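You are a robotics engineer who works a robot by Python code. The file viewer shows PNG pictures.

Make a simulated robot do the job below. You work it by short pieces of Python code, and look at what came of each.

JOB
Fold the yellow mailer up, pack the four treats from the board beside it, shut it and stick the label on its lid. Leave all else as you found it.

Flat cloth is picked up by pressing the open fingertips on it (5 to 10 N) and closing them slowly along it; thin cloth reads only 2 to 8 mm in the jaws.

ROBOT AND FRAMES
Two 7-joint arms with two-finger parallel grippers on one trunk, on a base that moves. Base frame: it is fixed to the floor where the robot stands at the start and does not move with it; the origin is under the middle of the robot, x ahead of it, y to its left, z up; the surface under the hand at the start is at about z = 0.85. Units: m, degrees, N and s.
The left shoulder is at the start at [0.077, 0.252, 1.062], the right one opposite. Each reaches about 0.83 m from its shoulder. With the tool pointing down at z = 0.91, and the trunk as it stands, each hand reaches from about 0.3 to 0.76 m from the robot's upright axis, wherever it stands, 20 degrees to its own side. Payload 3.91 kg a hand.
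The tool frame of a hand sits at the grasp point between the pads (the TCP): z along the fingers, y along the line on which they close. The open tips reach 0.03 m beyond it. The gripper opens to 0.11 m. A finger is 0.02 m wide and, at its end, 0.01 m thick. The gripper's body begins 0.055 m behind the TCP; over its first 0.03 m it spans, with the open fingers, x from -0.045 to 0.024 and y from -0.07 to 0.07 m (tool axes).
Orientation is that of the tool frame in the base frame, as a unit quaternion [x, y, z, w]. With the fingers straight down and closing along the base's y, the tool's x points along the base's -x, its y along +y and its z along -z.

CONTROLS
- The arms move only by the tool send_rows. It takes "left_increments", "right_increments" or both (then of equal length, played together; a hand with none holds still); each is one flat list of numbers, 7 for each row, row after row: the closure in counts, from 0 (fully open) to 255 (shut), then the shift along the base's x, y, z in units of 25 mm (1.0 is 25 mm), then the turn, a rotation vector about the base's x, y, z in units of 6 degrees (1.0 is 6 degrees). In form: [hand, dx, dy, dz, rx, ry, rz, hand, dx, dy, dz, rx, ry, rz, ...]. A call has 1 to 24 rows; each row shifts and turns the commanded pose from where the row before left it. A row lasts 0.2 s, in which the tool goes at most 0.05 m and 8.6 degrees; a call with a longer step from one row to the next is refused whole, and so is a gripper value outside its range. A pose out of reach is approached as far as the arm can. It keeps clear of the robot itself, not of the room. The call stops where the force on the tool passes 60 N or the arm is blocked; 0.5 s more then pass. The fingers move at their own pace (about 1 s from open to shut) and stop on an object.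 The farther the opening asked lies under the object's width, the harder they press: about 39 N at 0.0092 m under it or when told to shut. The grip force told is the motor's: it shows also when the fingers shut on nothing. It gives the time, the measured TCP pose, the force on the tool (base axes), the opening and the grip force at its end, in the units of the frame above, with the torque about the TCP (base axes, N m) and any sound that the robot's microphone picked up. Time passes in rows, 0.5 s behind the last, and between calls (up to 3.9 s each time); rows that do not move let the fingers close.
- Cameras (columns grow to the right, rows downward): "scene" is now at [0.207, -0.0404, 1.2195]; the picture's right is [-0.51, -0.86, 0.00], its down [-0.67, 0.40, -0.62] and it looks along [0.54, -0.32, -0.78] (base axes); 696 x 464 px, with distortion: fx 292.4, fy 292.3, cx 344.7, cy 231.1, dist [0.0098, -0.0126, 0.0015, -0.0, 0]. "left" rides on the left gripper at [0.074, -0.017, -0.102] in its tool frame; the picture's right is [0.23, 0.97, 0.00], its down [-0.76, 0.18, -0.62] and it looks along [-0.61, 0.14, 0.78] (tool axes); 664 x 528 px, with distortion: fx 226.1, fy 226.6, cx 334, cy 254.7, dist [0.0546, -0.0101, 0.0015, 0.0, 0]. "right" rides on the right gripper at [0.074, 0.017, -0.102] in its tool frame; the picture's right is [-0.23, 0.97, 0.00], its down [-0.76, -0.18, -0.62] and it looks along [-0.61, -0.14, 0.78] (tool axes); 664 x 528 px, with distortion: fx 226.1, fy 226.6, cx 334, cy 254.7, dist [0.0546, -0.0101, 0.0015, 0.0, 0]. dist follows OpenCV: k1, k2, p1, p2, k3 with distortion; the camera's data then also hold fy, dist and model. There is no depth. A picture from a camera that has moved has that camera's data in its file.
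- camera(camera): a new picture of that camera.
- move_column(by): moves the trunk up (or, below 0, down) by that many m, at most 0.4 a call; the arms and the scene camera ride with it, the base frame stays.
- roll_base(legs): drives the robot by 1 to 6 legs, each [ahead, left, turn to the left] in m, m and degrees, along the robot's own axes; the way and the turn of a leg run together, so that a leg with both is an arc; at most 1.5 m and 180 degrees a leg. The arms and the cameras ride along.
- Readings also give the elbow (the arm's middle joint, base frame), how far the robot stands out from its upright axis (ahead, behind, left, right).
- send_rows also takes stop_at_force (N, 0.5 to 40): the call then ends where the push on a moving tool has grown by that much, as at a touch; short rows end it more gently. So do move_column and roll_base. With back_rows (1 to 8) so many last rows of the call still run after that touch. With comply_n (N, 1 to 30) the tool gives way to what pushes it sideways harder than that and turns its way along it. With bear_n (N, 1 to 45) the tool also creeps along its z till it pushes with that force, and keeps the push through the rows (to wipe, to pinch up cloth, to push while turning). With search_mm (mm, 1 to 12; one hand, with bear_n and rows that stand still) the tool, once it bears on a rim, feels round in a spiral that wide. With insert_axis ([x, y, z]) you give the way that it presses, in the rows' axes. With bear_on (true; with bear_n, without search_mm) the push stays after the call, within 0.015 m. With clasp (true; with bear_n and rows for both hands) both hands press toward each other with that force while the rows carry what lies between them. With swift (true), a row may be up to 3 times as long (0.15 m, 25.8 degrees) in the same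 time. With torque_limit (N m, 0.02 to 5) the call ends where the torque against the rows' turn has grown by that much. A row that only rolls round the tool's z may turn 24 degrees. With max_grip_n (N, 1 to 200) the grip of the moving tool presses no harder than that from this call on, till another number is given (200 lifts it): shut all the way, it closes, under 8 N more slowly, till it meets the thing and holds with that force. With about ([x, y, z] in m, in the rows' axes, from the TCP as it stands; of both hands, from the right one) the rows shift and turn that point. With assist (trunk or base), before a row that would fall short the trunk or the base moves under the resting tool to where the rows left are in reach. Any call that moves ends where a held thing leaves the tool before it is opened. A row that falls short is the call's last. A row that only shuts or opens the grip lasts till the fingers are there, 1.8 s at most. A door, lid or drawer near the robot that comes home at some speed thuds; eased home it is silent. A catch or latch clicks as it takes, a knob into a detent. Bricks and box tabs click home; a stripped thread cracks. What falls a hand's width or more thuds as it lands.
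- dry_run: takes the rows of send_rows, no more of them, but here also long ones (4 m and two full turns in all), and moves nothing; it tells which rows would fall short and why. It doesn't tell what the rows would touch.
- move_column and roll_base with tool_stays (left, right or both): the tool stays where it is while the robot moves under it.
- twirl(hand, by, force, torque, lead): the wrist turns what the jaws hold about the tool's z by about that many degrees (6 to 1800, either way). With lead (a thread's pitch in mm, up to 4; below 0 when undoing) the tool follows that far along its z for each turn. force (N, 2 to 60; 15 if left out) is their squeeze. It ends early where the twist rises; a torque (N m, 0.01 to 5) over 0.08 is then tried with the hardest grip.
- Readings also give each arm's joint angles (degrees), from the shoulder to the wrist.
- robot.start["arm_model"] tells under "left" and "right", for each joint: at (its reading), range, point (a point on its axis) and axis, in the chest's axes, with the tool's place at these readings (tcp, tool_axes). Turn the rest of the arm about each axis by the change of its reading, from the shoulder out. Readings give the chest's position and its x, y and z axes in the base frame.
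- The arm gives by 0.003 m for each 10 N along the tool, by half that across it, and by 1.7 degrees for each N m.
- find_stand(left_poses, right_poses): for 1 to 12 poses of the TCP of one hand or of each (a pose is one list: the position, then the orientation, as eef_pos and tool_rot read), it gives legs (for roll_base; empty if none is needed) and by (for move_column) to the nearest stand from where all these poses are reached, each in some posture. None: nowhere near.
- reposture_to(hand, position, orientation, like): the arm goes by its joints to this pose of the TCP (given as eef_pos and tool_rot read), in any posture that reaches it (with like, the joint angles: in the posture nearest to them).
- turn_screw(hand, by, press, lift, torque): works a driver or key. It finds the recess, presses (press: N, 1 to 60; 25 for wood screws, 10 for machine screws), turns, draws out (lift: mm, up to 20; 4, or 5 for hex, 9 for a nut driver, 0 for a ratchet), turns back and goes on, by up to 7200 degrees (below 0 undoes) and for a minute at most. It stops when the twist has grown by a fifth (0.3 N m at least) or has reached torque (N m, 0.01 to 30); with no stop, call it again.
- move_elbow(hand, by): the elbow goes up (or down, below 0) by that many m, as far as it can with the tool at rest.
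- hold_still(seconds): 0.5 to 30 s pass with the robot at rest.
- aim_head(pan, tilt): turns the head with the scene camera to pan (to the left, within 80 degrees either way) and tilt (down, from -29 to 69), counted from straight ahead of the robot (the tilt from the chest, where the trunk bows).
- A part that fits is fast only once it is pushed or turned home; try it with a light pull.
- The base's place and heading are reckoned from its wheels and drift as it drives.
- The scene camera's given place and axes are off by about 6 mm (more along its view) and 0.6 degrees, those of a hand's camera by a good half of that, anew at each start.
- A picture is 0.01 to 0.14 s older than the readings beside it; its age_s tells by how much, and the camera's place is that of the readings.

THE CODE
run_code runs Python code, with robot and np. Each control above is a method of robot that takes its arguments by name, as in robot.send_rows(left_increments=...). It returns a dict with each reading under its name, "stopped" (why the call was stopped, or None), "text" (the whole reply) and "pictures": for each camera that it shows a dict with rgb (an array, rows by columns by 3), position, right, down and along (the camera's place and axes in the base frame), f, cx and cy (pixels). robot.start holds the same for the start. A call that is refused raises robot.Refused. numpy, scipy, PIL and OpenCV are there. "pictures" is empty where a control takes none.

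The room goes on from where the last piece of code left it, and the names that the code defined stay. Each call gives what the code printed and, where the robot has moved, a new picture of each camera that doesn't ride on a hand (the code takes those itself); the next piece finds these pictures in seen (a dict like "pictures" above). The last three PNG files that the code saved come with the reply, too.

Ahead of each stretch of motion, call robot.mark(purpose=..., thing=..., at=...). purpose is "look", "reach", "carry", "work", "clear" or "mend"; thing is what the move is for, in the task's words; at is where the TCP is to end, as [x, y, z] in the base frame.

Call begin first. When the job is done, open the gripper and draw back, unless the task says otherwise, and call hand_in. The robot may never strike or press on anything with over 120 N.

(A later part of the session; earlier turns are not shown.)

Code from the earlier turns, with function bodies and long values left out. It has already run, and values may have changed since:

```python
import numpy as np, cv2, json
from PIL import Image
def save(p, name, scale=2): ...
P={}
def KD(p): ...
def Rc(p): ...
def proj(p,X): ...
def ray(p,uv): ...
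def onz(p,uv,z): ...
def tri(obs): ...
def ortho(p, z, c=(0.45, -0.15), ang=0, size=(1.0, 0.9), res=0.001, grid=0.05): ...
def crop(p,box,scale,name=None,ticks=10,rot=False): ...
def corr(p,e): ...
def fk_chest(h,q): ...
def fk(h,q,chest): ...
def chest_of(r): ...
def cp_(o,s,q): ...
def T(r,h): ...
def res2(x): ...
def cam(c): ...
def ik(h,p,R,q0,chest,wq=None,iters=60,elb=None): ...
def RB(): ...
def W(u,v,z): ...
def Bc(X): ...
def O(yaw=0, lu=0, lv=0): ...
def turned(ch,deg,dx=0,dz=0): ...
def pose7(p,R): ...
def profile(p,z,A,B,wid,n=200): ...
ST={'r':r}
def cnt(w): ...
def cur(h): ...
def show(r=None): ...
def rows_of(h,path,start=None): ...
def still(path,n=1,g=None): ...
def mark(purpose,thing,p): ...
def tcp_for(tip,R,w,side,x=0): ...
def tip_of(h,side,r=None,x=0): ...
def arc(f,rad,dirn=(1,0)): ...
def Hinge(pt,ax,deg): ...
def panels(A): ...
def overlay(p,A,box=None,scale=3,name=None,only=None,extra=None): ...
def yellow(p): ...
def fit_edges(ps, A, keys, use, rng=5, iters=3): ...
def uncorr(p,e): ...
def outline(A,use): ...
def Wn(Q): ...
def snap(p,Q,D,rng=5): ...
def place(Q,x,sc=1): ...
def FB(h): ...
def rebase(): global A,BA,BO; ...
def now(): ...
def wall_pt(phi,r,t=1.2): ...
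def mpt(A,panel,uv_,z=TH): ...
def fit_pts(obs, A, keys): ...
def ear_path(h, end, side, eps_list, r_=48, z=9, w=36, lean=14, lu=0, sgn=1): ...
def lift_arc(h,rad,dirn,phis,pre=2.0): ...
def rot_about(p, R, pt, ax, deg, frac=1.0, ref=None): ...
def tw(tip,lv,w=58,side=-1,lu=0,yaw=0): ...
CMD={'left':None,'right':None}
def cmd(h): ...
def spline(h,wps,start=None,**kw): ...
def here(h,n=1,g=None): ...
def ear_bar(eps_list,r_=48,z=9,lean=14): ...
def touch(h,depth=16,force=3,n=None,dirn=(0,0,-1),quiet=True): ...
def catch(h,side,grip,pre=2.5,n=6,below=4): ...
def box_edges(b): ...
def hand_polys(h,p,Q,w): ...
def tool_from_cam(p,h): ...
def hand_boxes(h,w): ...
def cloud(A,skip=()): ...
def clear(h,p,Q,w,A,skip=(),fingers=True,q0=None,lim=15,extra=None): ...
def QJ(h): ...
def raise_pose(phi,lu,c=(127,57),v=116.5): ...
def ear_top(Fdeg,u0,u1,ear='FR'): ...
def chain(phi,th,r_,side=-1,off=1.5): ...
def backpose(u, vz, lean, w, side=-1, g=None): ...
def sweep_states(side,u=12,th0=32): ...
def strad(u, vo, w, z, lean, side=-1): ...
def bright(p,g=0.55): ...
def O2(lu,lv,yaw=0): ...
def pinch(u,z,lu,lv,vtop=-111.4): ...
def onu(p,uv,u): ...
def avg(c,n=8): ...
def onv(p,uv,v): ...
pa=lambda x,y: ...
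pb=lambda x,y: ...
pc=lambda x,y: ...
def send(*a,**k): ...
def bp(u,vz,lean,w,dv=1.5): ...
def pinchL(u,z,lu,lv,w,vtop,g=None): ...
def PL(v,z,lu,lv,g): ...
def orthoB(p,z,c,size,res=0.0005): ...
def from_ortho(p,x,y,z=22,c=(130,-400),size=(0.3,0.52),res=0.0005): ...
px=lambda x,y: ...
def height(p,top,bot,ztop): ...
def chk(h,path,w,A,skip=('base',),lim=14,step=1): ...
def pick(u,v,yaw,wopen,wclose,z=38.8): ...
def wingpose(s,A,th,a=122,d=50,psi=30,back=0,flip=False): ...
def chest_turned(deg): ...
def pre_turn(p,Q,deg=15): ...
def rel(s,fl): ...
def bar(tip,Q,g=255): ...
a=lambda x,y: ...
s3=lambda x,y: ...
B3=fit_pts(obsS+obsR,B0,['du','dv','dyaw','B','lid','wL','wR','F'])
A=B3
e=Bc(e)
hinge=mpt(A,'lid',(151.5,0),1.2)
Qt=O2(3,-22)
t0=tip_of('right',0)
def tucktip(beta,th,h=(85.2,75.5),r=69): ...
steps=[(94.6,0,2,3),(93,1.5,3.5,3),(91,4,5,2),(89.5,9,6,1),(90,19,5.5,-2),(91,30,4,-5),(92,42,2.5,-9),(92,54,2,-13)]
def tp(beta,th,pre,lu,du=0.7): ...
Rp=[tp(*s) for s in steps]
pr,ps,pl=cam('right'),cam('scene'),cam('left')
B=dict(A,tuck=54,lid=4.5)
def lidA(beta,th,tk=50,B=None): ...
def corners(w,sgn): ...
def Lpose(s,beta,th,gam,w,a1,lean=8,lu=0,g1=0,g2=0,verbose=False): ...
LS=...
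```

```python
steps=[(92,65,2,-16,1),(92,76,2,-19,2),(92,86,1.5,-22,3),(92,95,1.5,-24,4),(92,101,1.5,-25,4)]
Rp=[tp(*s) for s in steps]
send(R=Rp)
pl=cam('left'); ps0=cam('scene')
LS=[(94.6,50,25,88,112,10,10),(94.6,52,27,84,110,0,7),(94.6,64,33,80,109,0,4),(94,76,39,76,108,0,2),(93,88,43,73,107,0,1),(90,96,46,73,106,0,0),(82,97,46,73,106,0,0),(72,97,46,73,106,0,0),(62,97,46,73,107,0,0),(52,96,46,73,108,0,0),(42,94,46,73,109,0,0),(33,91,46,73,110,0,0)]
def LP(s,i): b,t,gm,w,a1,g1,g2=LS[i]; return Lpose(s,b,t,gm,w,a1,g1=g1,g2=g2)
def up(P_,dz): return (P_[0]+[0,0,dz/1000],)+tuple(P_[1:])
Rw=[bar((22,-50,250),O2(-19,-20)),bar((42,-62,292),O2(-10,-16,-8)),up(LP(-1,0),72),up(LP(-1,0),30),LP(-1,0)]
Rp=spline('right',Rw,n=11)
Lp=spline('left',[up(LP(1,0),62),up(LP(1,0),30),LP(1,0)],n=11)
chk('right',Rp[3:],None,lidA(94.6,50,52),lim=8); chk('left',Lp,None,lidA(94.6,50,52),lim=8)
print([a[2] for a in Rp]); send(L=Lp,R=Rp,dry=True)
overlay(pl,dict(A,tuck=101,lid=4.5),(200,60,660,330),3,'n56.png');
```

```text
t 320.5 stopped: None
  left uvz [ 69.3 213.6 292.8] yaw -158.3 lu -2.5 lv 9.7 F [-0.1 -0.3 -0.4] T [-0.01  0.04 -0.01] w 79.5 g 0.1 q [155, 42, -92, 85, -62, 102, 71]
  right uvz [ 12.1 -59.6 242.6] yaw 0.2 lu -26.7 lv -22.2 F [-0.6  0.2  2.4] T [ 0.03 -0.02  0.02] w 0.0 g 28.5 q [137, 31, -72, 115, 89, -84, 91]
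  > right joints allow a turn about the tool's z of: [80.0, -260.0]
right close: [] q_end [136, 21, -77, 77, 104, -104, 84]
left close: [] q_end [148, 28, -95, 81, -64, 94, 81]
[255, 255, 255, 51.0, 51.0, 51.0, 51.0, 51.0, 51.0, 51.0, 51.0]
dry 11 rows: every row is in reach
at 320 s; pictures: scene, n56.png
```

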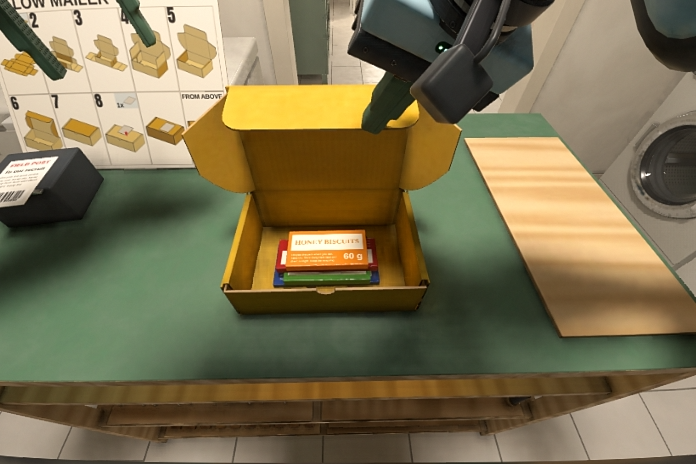

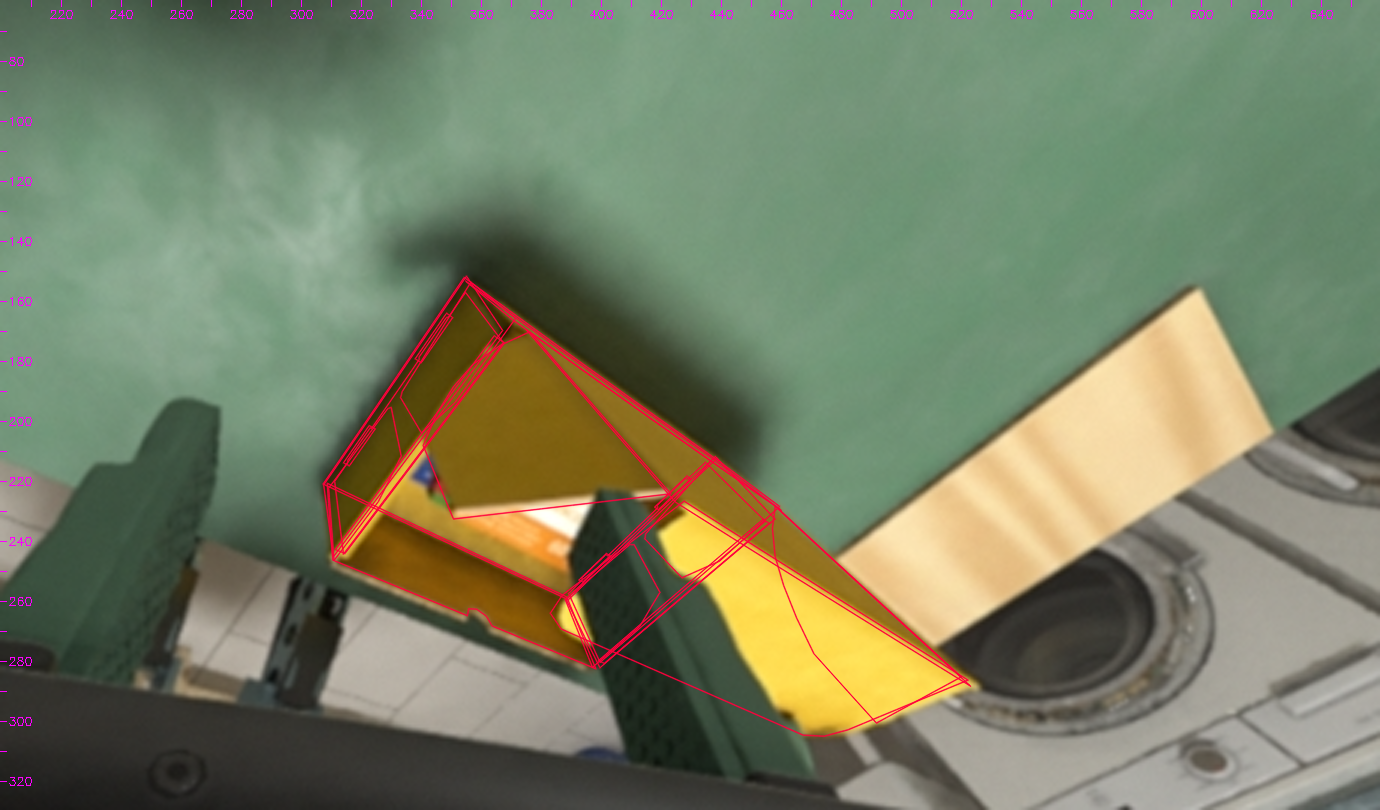

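```python
Rp=spline('right',Rw[:3]+[up(LP(-1,0),48)],n=9)
Lp=spline('left',[up(LP(1,0),64),up(LP(1,0),48)],n=9)
mark('reach','lid and wings of the mailer',LP(-1,0)[0])
send(L=Lp,R=Rp); CMD['left']=CMD['right']=None
pl,pr,ps=cam('left'),cam('right'),avg('scene',2); B=dict(A,tuck=50)
Image.fromarray(np.hstack([overlay(pl,B,(100,0,560,330),2),overlay(pr,B,(100,0,560,330),2)])).save('n57.png')
overlay(ps,B,(120,0,560,340),3,'n57b.png');
```

```text
t 322.6 stopped: None
  left uvz [102.4 107.1 268.4] yaw -154.8 lu -0.3 lv 8.2 F [-0.2  0.   0. ] T [ 0.01  0.01 -0.02] w 87.0 g 0.1 q [151, 25, -93, 75, -62, 99, 79]
  right uvz [  98.1 -106.7  269.7] yaw -24.9 lu 0.1 lv -8.3 F [-0.1 -0.8 -1.2] T [-0.03 -0.03 -0.01] w 88.1 g 0.1 q [144, 19, -82, 70, 110, -104, 81]
  > left joints allow a turn about the tool's z of: [250.0, -100.0]
  > right joints allow a turn about the tool's z of: [100.0, -250.0]
at 323 s; pictures: scene, n57.png, n57b.png
```

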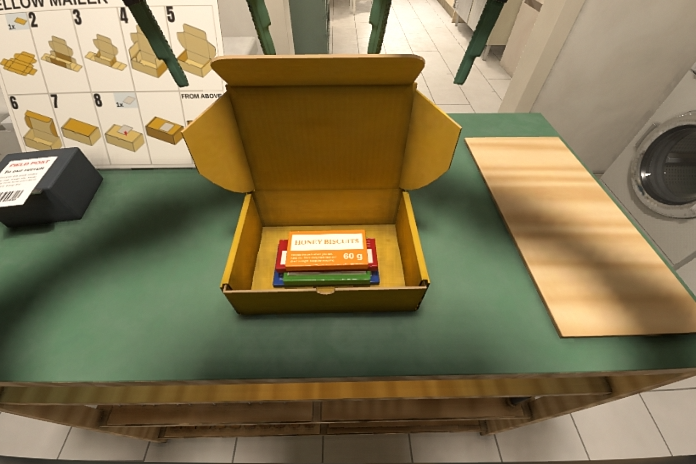

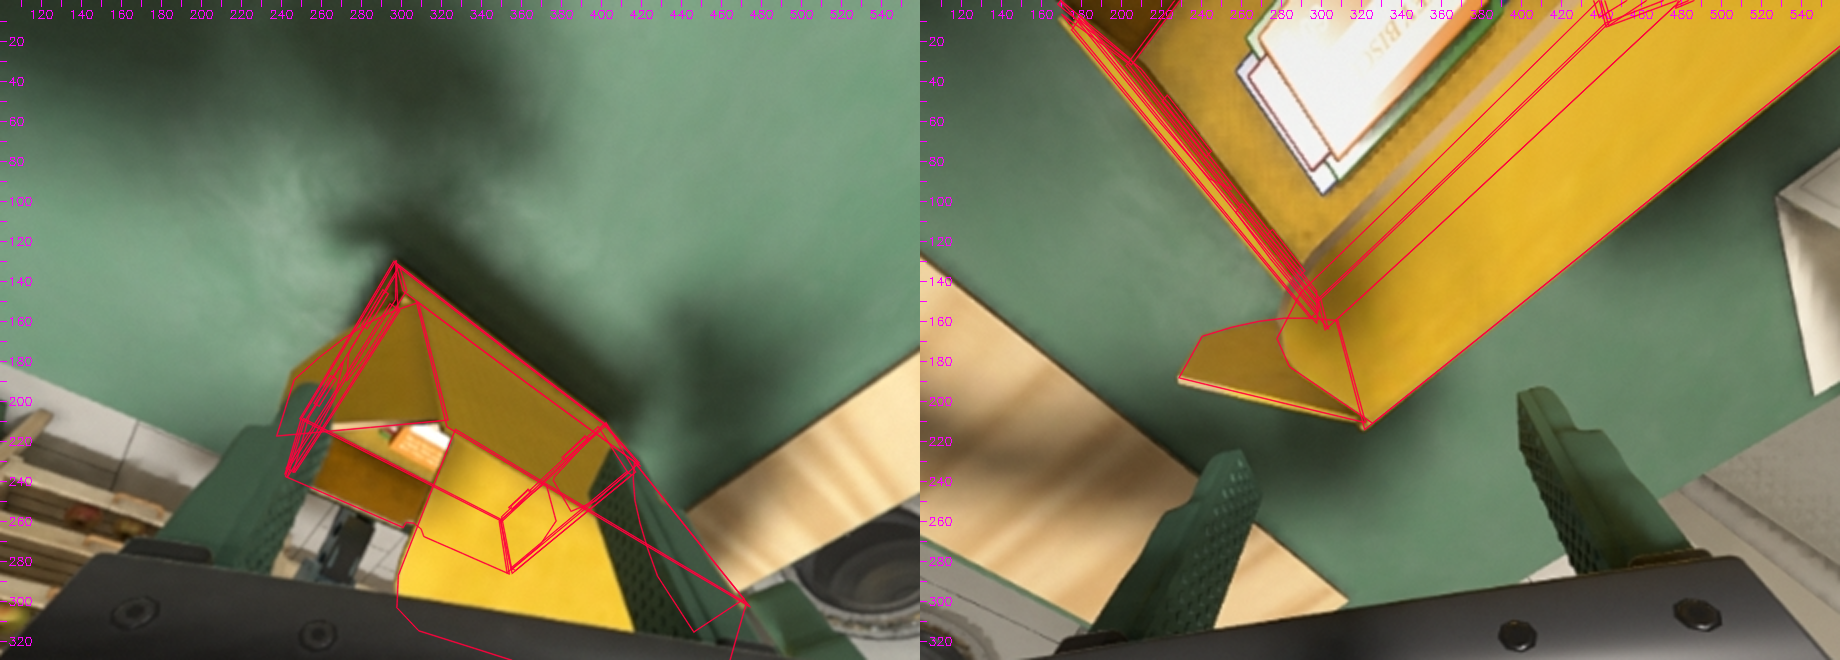

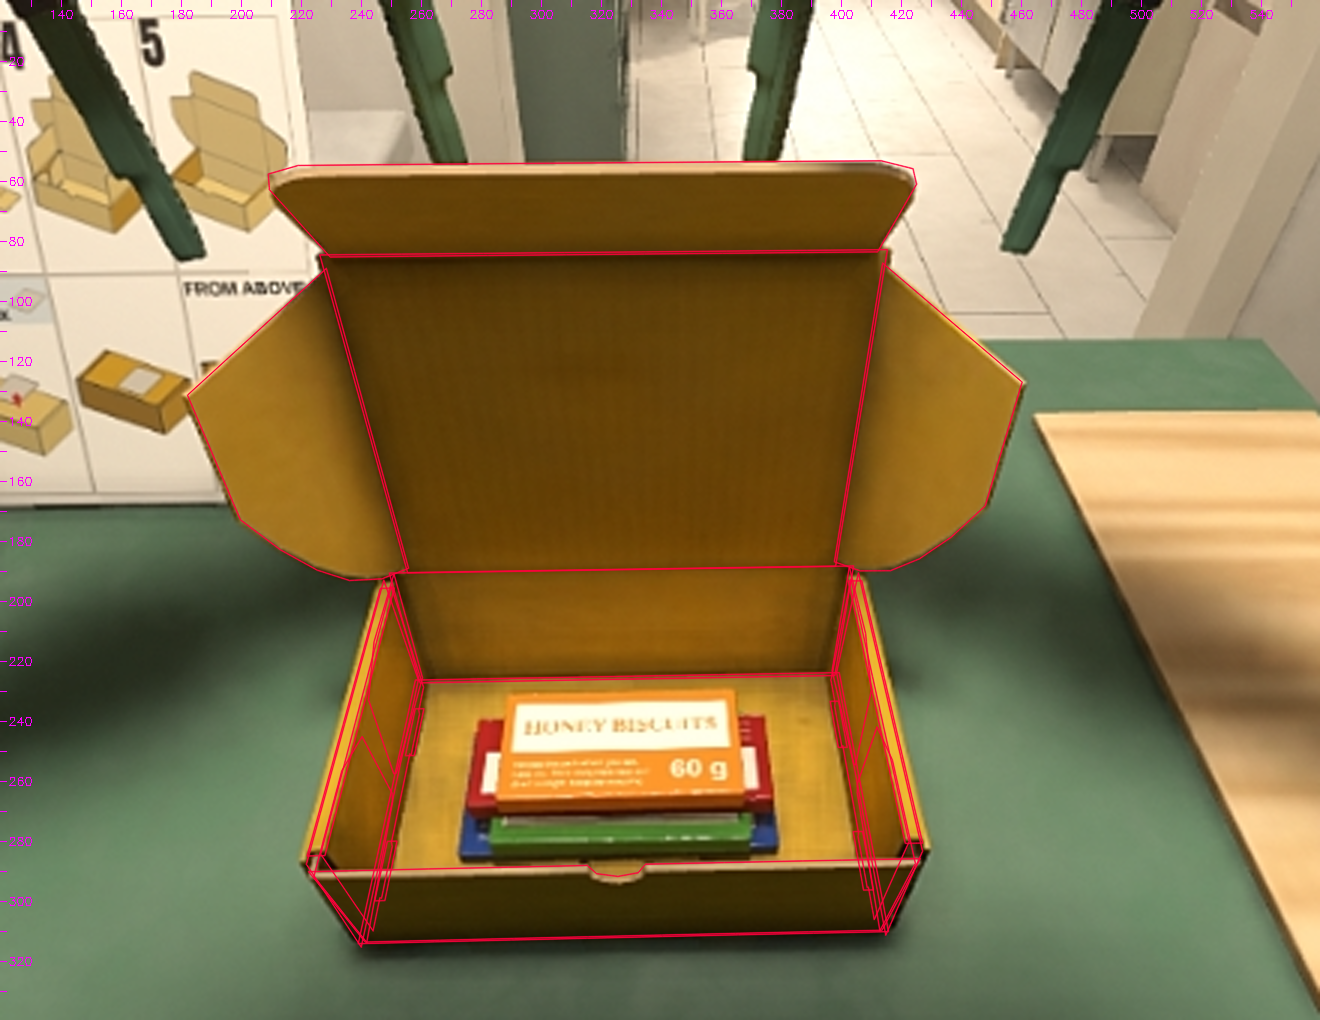

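```python
Lp=spline('left',[LP(1,0)],n=3,smooth=False)+[LP(1,i) for i in range(1,7)]
Rp=spline('right',[LP(-1,0)],n=3,smooth=False)+[LP(-1,i) for i in range(1,7)]
mark('work','lid of the mailer: shut it with the wings inside',LP(-1,11)[0])
send(L=Lp,R=Rp)
pl,pr,ps=cam('left'),cam('right'),avg('scene',2); B=lidA(82,97,51)
Image.fromarray(np.hstack([overlay(pl,B,(100,0,560,330),2),overlay(pr,B,(100,0,560,330),2)])).save('n58.png')
overlay(ps,B,(120,0,560,340),3,'n58b.png');
```

```text
t 324.8 stopped: None
  left uvz [ 42.   86.3 209. ] yaw -133.8 lu 0.4 lv 7.9 F [-0.4  1.9  2.3] T [ 0.12  0.09 -0.09] w 73.3 g 1.2 q [151, 31, -97, 96, -61, 88, 112]
  right uvz [ 42.8 -88.4 208.5] yaw -46.4 lu -0.1 lv -7.6 F [ 1.2 -2.8  1.5] T [-0.11 -0.06  0.1 ] w 72.9 g 1.0 q [141, 25, -84, 92, 110, -96, 115]
  > left joints allow a turn about the tool's z of: [290.0, -70.0]
  > right joints allow a turn about the tool's z of: [60.0, -290.0]
at 325 s; pictures: scene, n58.png, n58b.png
```

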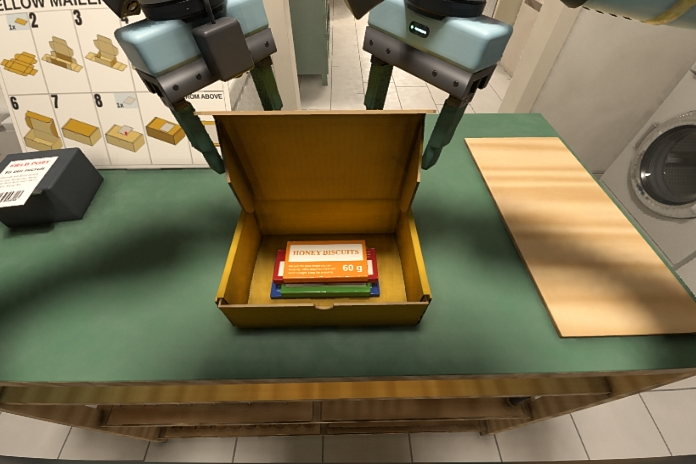

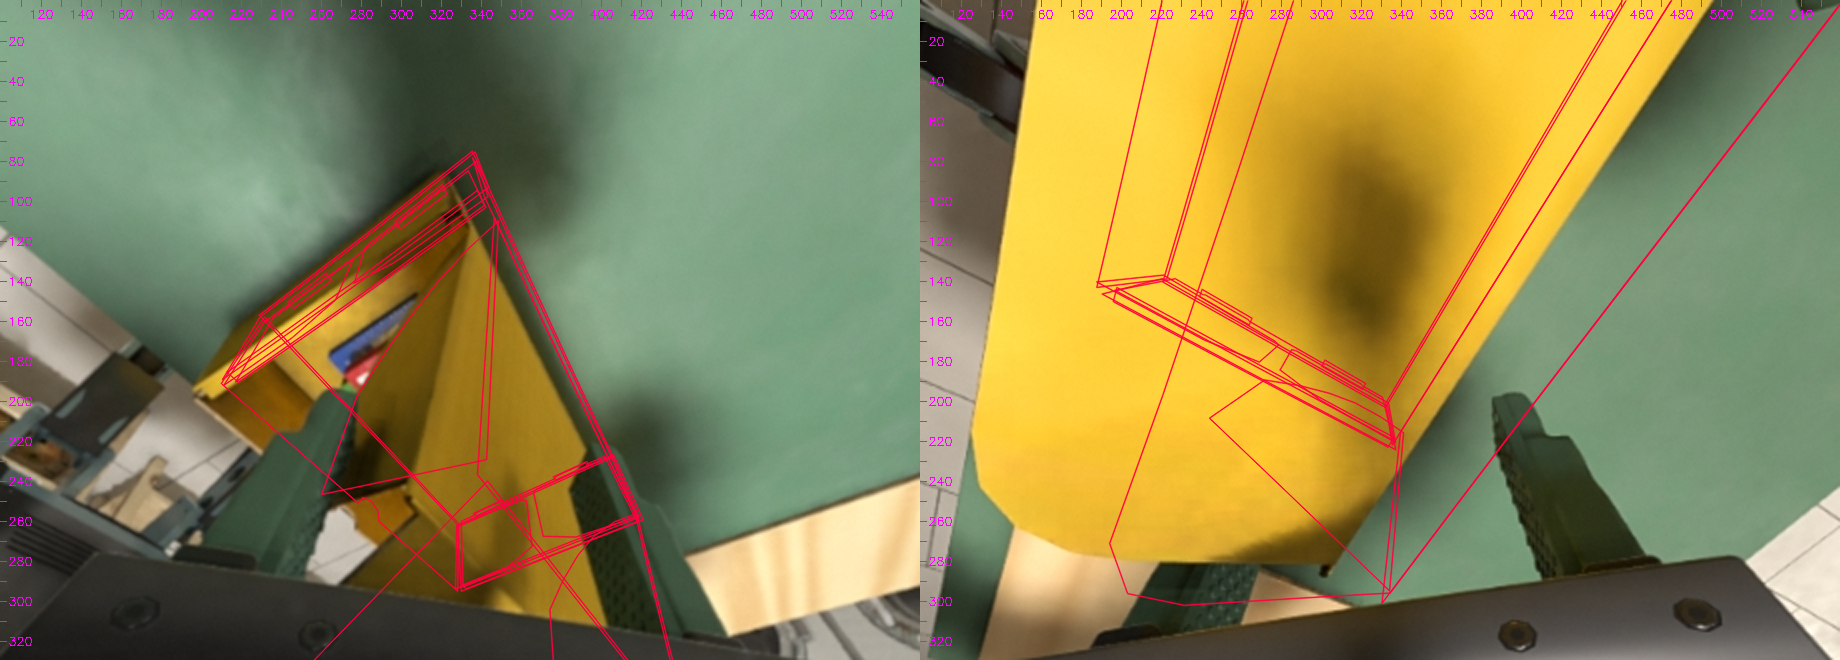

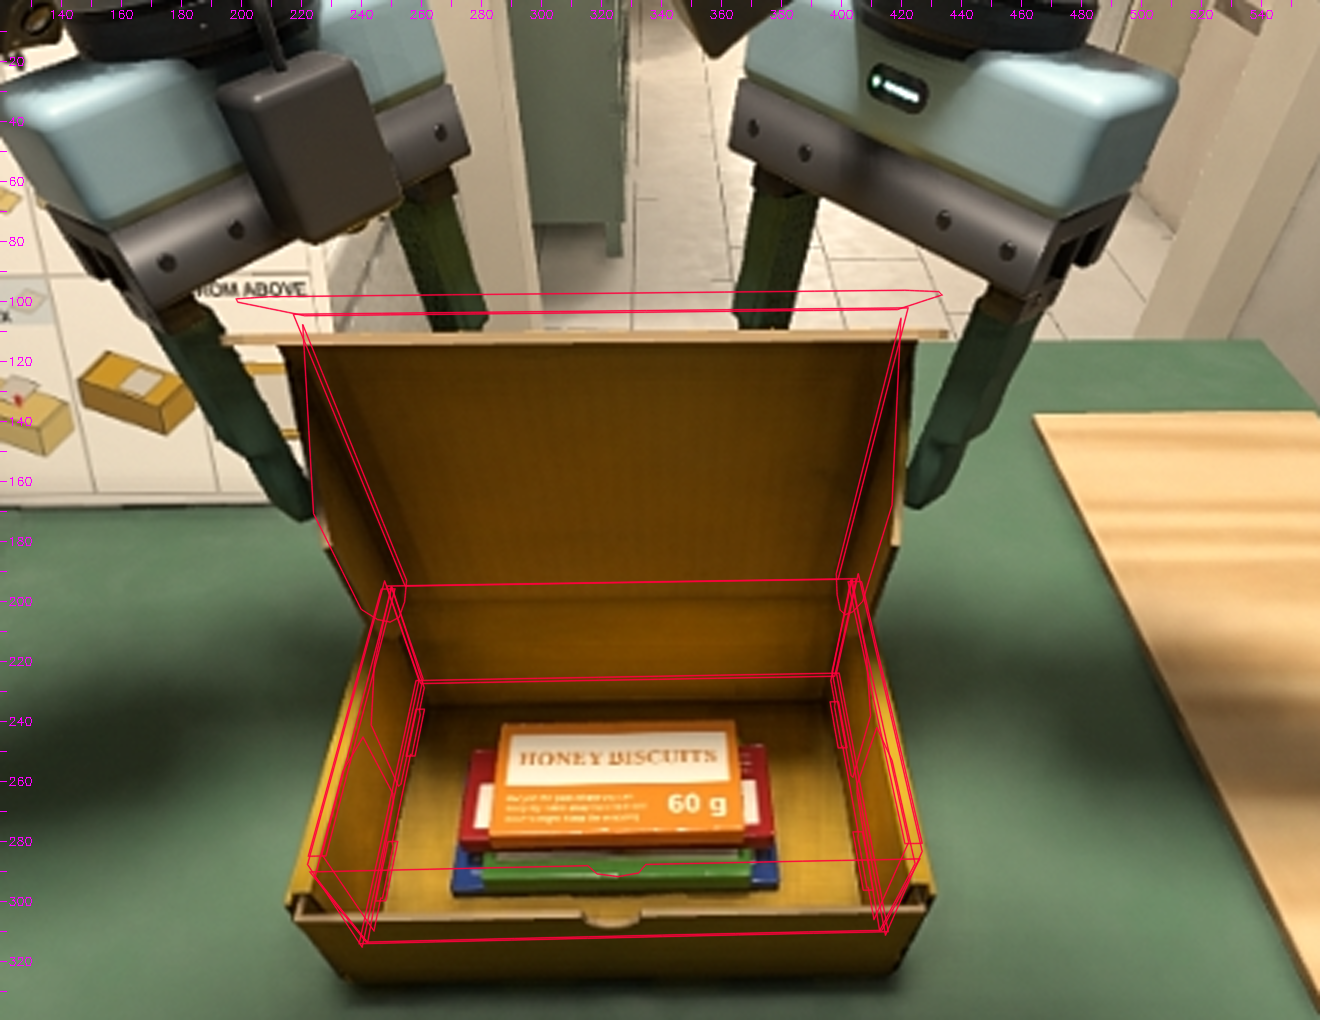

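```python
s3=lambda x,y:(120+x/3-.5,y/3-.5); l2=lambda x,y:(100+x/2-.5,y/2-.5); r2=lambda x,y:(100+(x-920)/2-.5,y/2-.5)
obs=[(ps,'F',(-151.6,115.5),s3(295,920)),(ps,'F',(-151.6,-115.5),s3(926,909)),(ps,'F',(-77.5,116),s3(348,984)),(ps,'F',(-77.5,-116),s3(893,971)),
 (ps,'lid',(301,107.5),s3(285,342)),(ps,'lid',(301,-107.5),s3(917,339)),(ps,'wL',(219,173.7),s3(327,548)),(ps,'wR',(219,-173.7),s3(898,545)),
 (pr,'lid',(301,-107.5),r2(1324,573)),(pl,'lid',(301,107.5),l2(409,497)),(pl,'oL',(77.8,119),l2(447,176)),(pl,'oL',(-77.8,193.5),l2(194,387))]
B=fit_pts(obs,dict(lidA(82,94,51),du=-20,oL=88),['du','dv','dyaw','B','lid','wL','wR','F'])
Image.fromarray(np.hstack([overlay(pl,B,(100,0,560,330),2),overlay(pr,B,(100,0,560,330),2)])).save('n59.png')
overlay(bright(ps,0.7),B,(190,90,460,340),5,'n59b.png');
pn=panels(B)
for h,s in(('left',1),('right',-1)):
    p,Q=cur(h); Qb=RB().T@Q; w=ST['r'][h+'_grip_width']*1000
    for sg,M in((-1,pn['wL' if s>0 else 'wR'][0]),(1,pn['lid'][0])):
        X=Bc(p)+corners(w,sg)[:4]@Qb.T; L_=(np.linalg.inv(M)@np.c_[X,np.ones(4)].T).T; k=np.argmax(L_[:,2]); print(h,sg,'a %.0f r/v %.0f gap %.1f'%(L_[k,0]-151.5,abs(L_[k,1])-(106.5 if sg<0 else 0),-L_[k,2]))
```

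```text
{'du': -15.7, 'dv': 0.5, 'dyaw': -0.1, 'B': 81.1, 'lid': 21.2, 'wL': 85.5, 'wR': 82.2, 'F': 83.9} res [ 0.2  0.4  1.1 -0.5  2.5 -1.8 -1.4 -1.5 -1.  -0.2 -0.4 -1.4 -1.5 29.6  3.7 27.2  6.5  3.7  6.7 -4.8  0.5 -3.4 -0.   0.3]
left -1 a 114 r/v 40 gap -10.2
left 1 a 109 r/v 50 gap 11.6
right -1 a 113 r/v 38 gap -9.4
right 1 a 108 r/v 54 gap 12.5
at 325 s; pictures: n59.png, n59b.png
```

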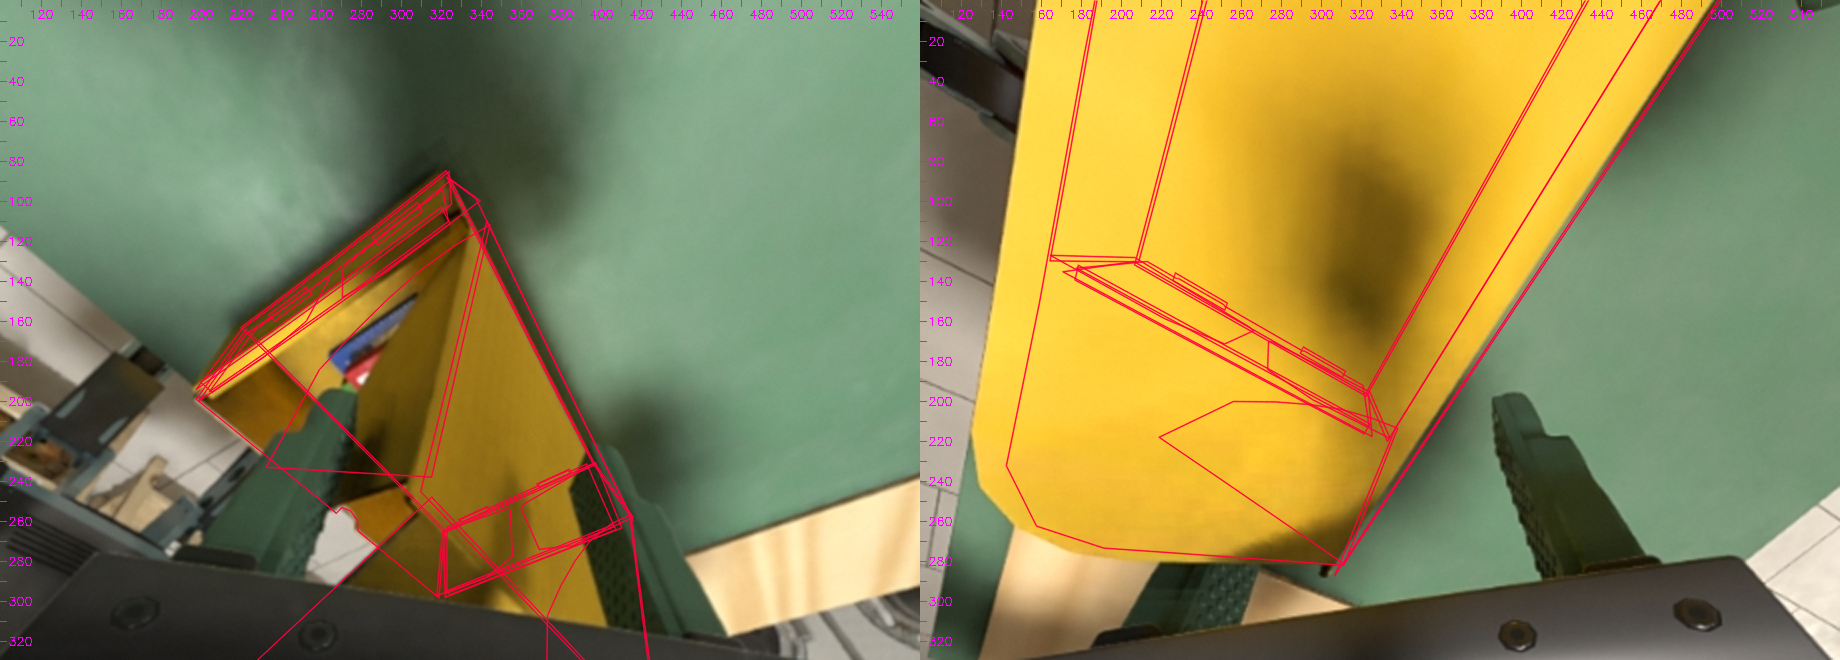

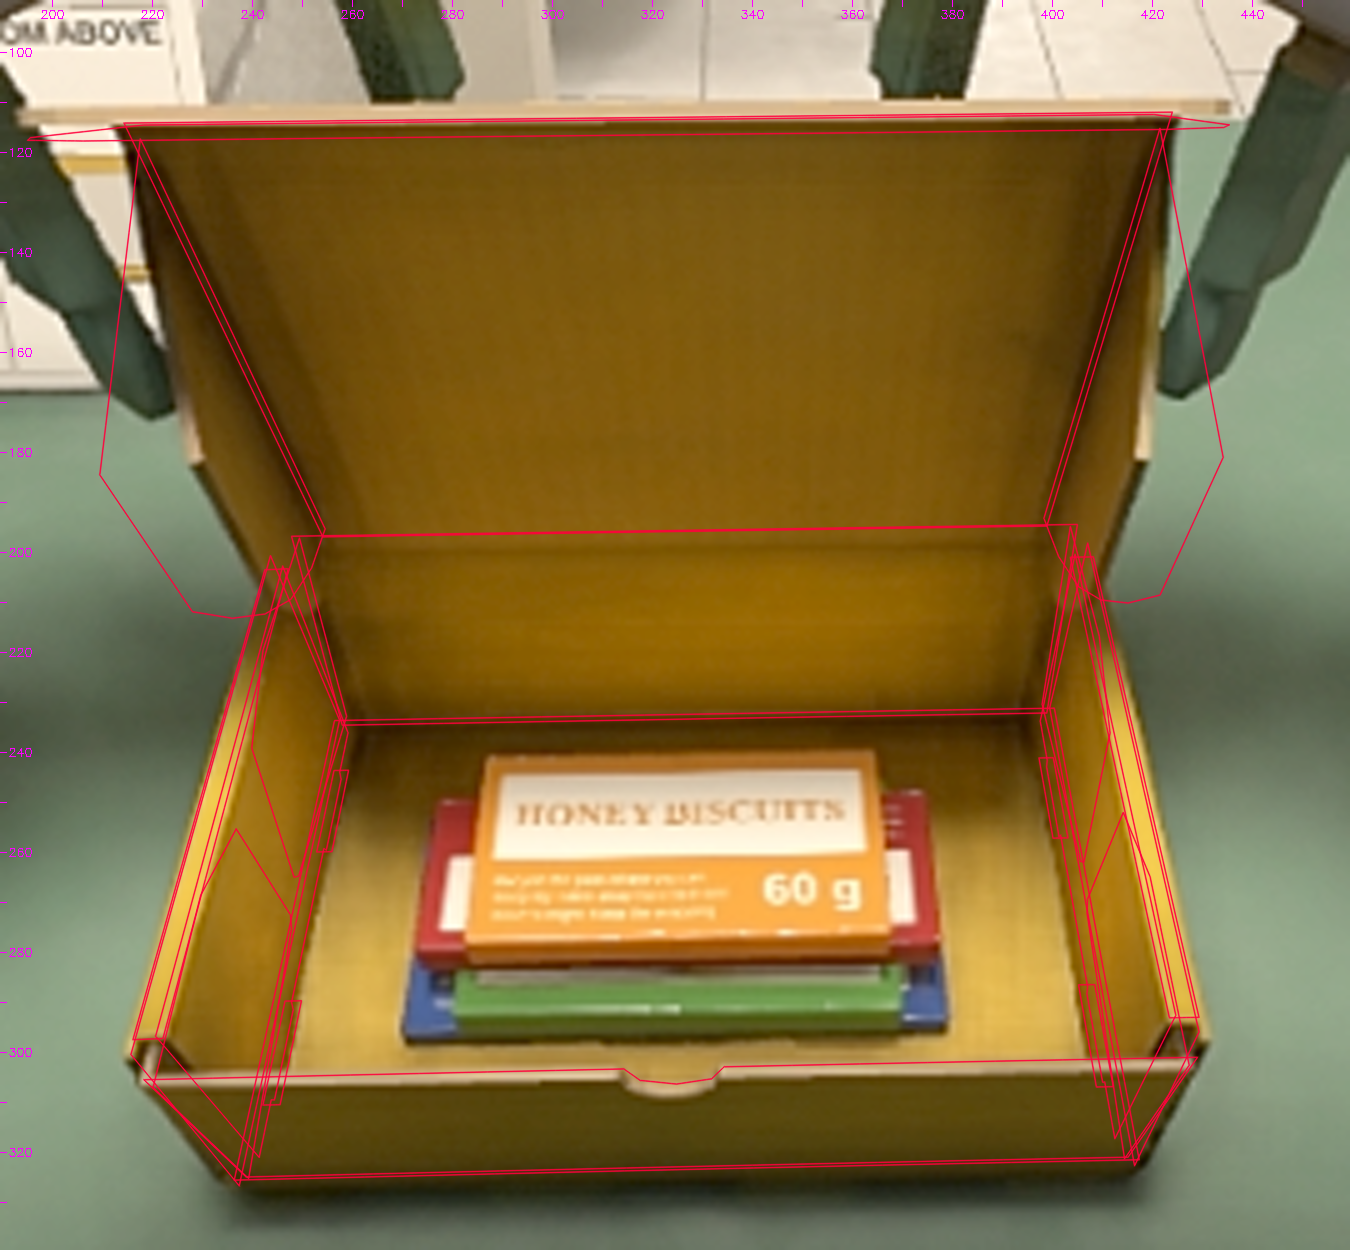

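```python
import linecache
for c in ['scene','left','right']:
    P['z'+c]=avg(c,3)
crop(P['zscene'],(120,60,560,400),3,'n60.png')
Image.fromarray(np.asarray(P['zleft']['rgb']).astype(np.uint8)).resize((1328,1056),Image.LANCZOS).save('n61.png')
Image.fromarray(np.asarray(P['zright']['rgb']).astype(np.uint8)).resize((1328,1056),Image.LANCZOS).save('n62.png')
```

```text
at 325 s; pictures: n60.png, n61.png, n62.png
```

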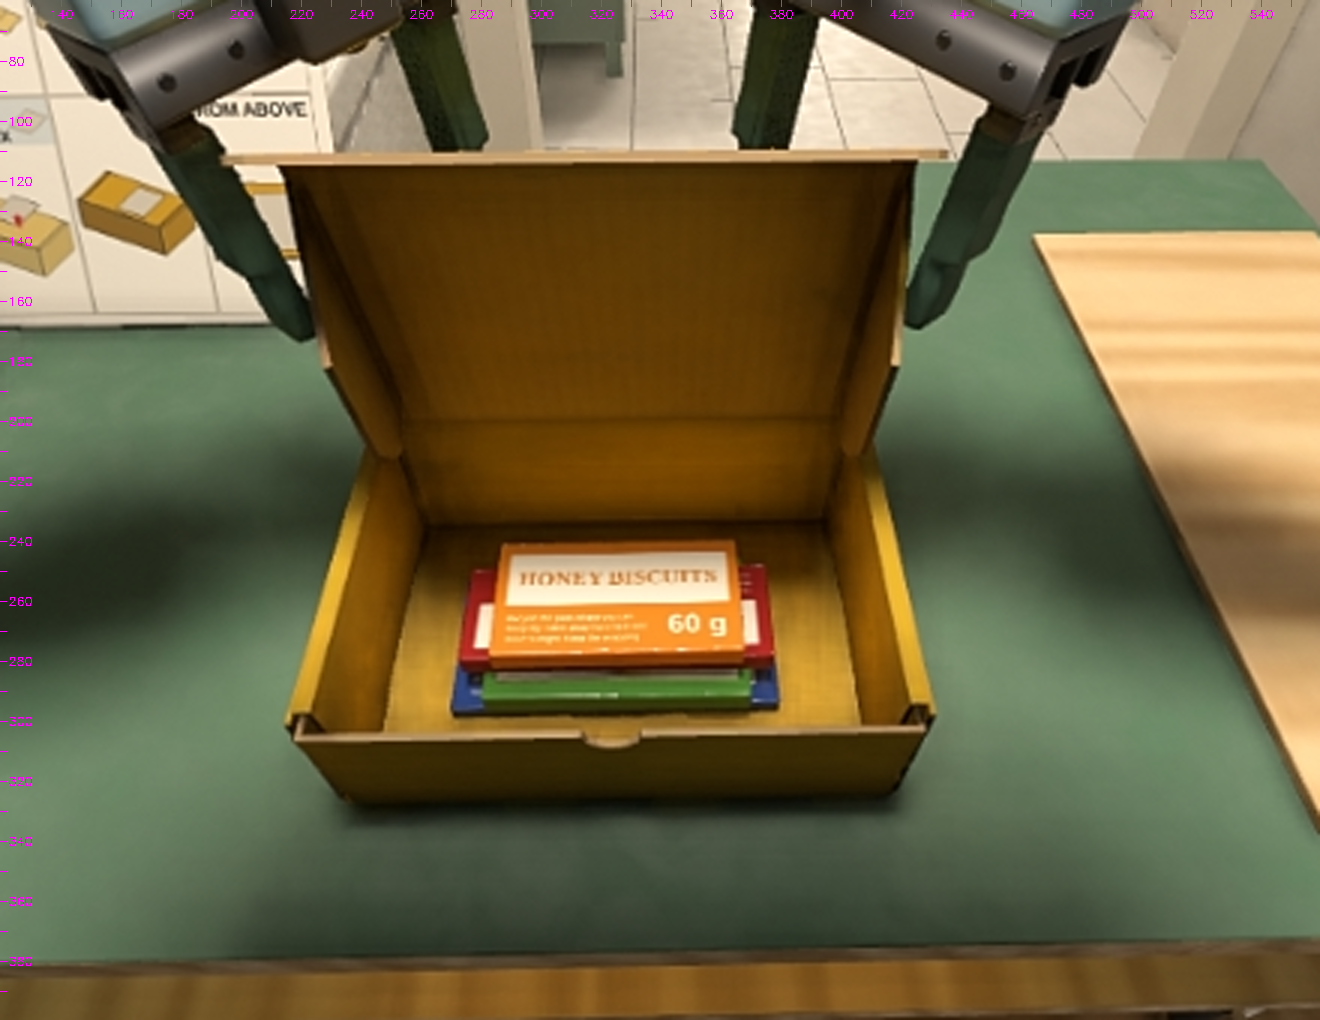

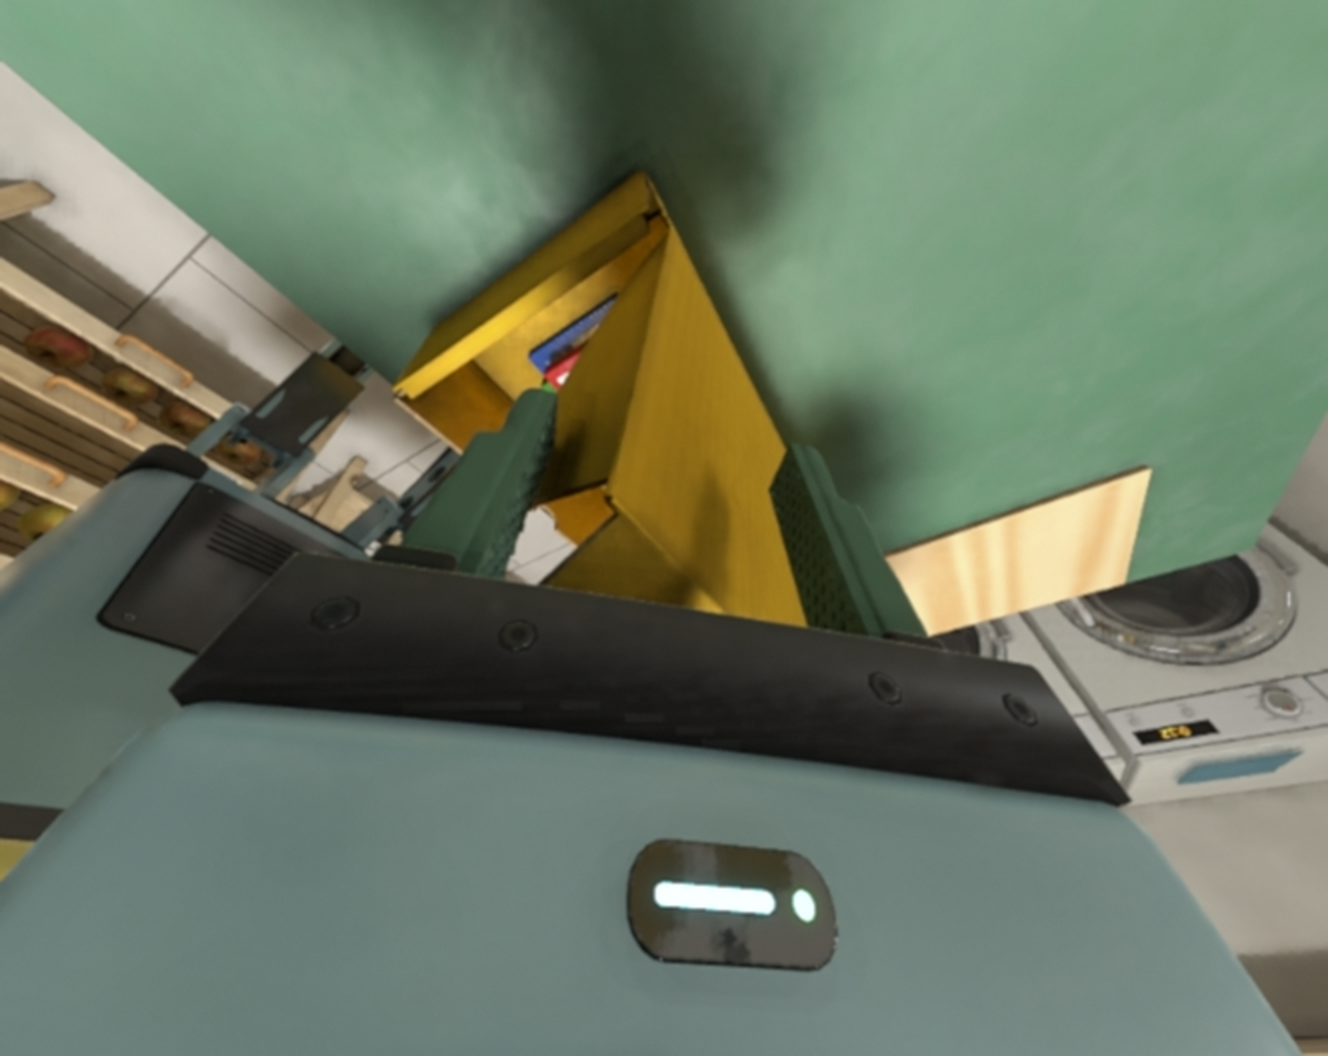

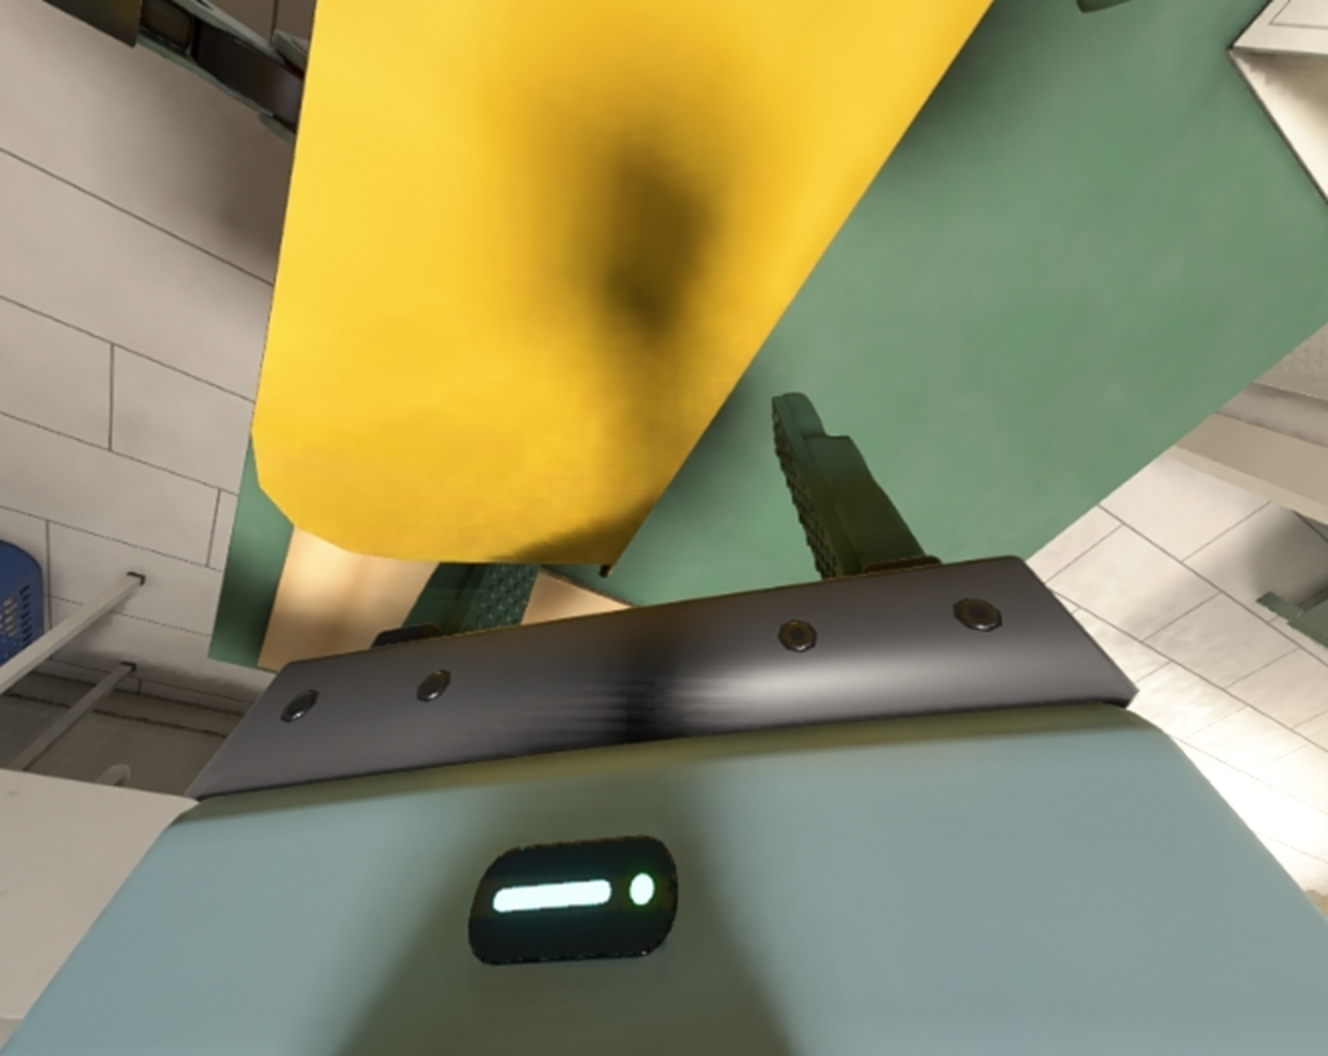

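```python
ks=sorted([k for k in linecache.cache if k.startswith('code')],key=lambda k:int(k[4:]) if k[4:].isdigit() else 0)
print(ks[-8:])
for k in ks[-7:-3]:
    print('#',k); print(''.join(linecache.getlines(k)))
show()
```

```text
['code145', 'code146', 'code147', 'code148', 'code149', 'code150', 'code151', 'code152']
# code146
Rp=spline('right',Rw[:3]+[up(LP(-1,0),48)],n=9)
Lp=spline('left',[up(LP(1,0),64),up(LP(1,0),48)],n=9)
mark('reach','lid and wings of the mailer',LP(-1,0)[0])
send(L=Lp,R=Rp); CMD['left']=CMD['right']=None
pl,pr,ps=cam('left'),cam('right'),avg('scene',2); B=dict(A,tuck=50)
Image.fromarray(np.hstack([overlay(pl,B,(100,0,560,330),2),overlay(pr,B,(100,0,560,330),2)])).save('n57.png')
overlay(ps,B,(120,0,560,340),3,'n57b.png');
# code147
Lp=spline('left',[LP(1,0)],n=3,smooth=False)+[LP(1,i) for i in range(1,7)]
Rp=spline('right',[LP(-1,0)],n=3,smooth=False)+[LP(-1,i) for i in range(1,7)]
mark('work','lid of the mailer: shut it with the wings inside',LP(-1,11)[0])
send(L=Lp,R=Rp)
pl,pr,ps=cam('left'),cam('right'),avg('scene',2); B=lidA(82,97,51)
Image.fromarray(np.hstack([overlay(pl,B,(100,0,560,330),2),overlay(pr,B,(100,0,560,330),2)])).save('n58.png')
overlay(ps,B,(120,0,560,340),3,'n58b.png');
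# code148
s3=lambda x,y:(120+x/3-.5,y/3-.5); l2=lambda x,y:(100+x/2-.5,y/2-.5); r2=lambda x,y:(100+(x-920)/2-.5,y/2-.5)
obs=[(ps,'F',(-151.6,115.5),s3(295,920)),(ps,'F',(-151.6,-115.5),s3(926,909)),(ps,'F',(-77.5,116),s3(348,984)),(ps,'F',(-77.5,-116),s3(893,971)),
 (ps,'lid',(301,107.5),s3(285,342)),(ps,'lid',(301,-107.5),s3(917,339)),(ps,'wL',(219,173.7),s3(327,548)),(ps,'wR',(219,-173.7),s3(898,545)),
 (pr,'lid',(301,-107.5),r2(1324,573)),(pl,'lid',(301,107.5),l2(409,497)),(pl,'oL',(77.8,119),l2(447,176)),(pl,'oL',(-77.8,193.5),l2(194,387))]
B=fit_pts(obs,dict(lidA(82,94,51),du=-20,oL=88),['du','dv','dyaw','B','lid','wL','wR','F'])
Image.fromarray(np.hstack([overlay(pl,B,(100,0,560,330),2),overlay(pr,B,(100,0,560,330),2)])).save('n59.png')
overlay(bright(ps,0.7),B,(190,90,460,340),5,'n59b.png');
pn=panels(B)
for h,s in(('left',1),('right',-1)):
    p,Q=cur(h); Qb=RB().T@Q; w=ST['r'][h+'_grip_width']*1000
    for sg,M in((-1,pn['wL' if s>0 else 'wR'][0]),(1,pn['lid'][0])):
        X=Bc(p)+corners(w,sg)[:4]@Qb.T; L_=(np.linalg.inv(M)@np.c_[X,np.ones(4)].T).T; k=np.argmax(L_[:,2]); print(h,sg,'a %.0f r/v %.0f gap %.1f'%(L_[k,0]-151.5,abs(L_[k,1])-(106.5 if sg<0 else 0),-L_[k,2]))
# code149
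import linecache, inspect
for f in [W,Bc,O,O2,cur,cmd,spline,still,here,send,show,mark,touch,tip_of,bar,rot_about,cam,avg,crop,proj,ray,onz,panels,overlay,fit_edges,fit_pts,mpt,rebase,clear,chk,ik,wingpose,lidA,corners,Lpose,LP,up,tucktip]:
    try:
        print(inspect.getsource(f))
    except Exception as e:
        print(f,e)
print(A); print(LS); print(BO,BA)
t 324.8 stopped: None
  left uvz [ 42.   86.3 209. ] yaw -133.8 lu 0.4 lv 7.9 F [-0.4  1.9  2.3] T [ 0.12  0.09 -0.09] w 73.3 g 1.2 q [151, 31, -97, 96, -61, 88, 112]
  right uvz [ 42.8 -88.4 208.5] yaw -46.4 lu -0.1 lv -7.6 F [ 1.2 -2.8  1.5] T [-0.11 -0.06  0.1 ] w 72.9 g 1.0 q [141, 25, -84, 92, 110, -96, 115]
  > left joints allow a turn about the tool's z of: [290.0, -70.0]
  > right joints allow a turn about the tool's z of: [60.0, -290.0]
at 325 s; pictures: none, as the robot has not moved
```

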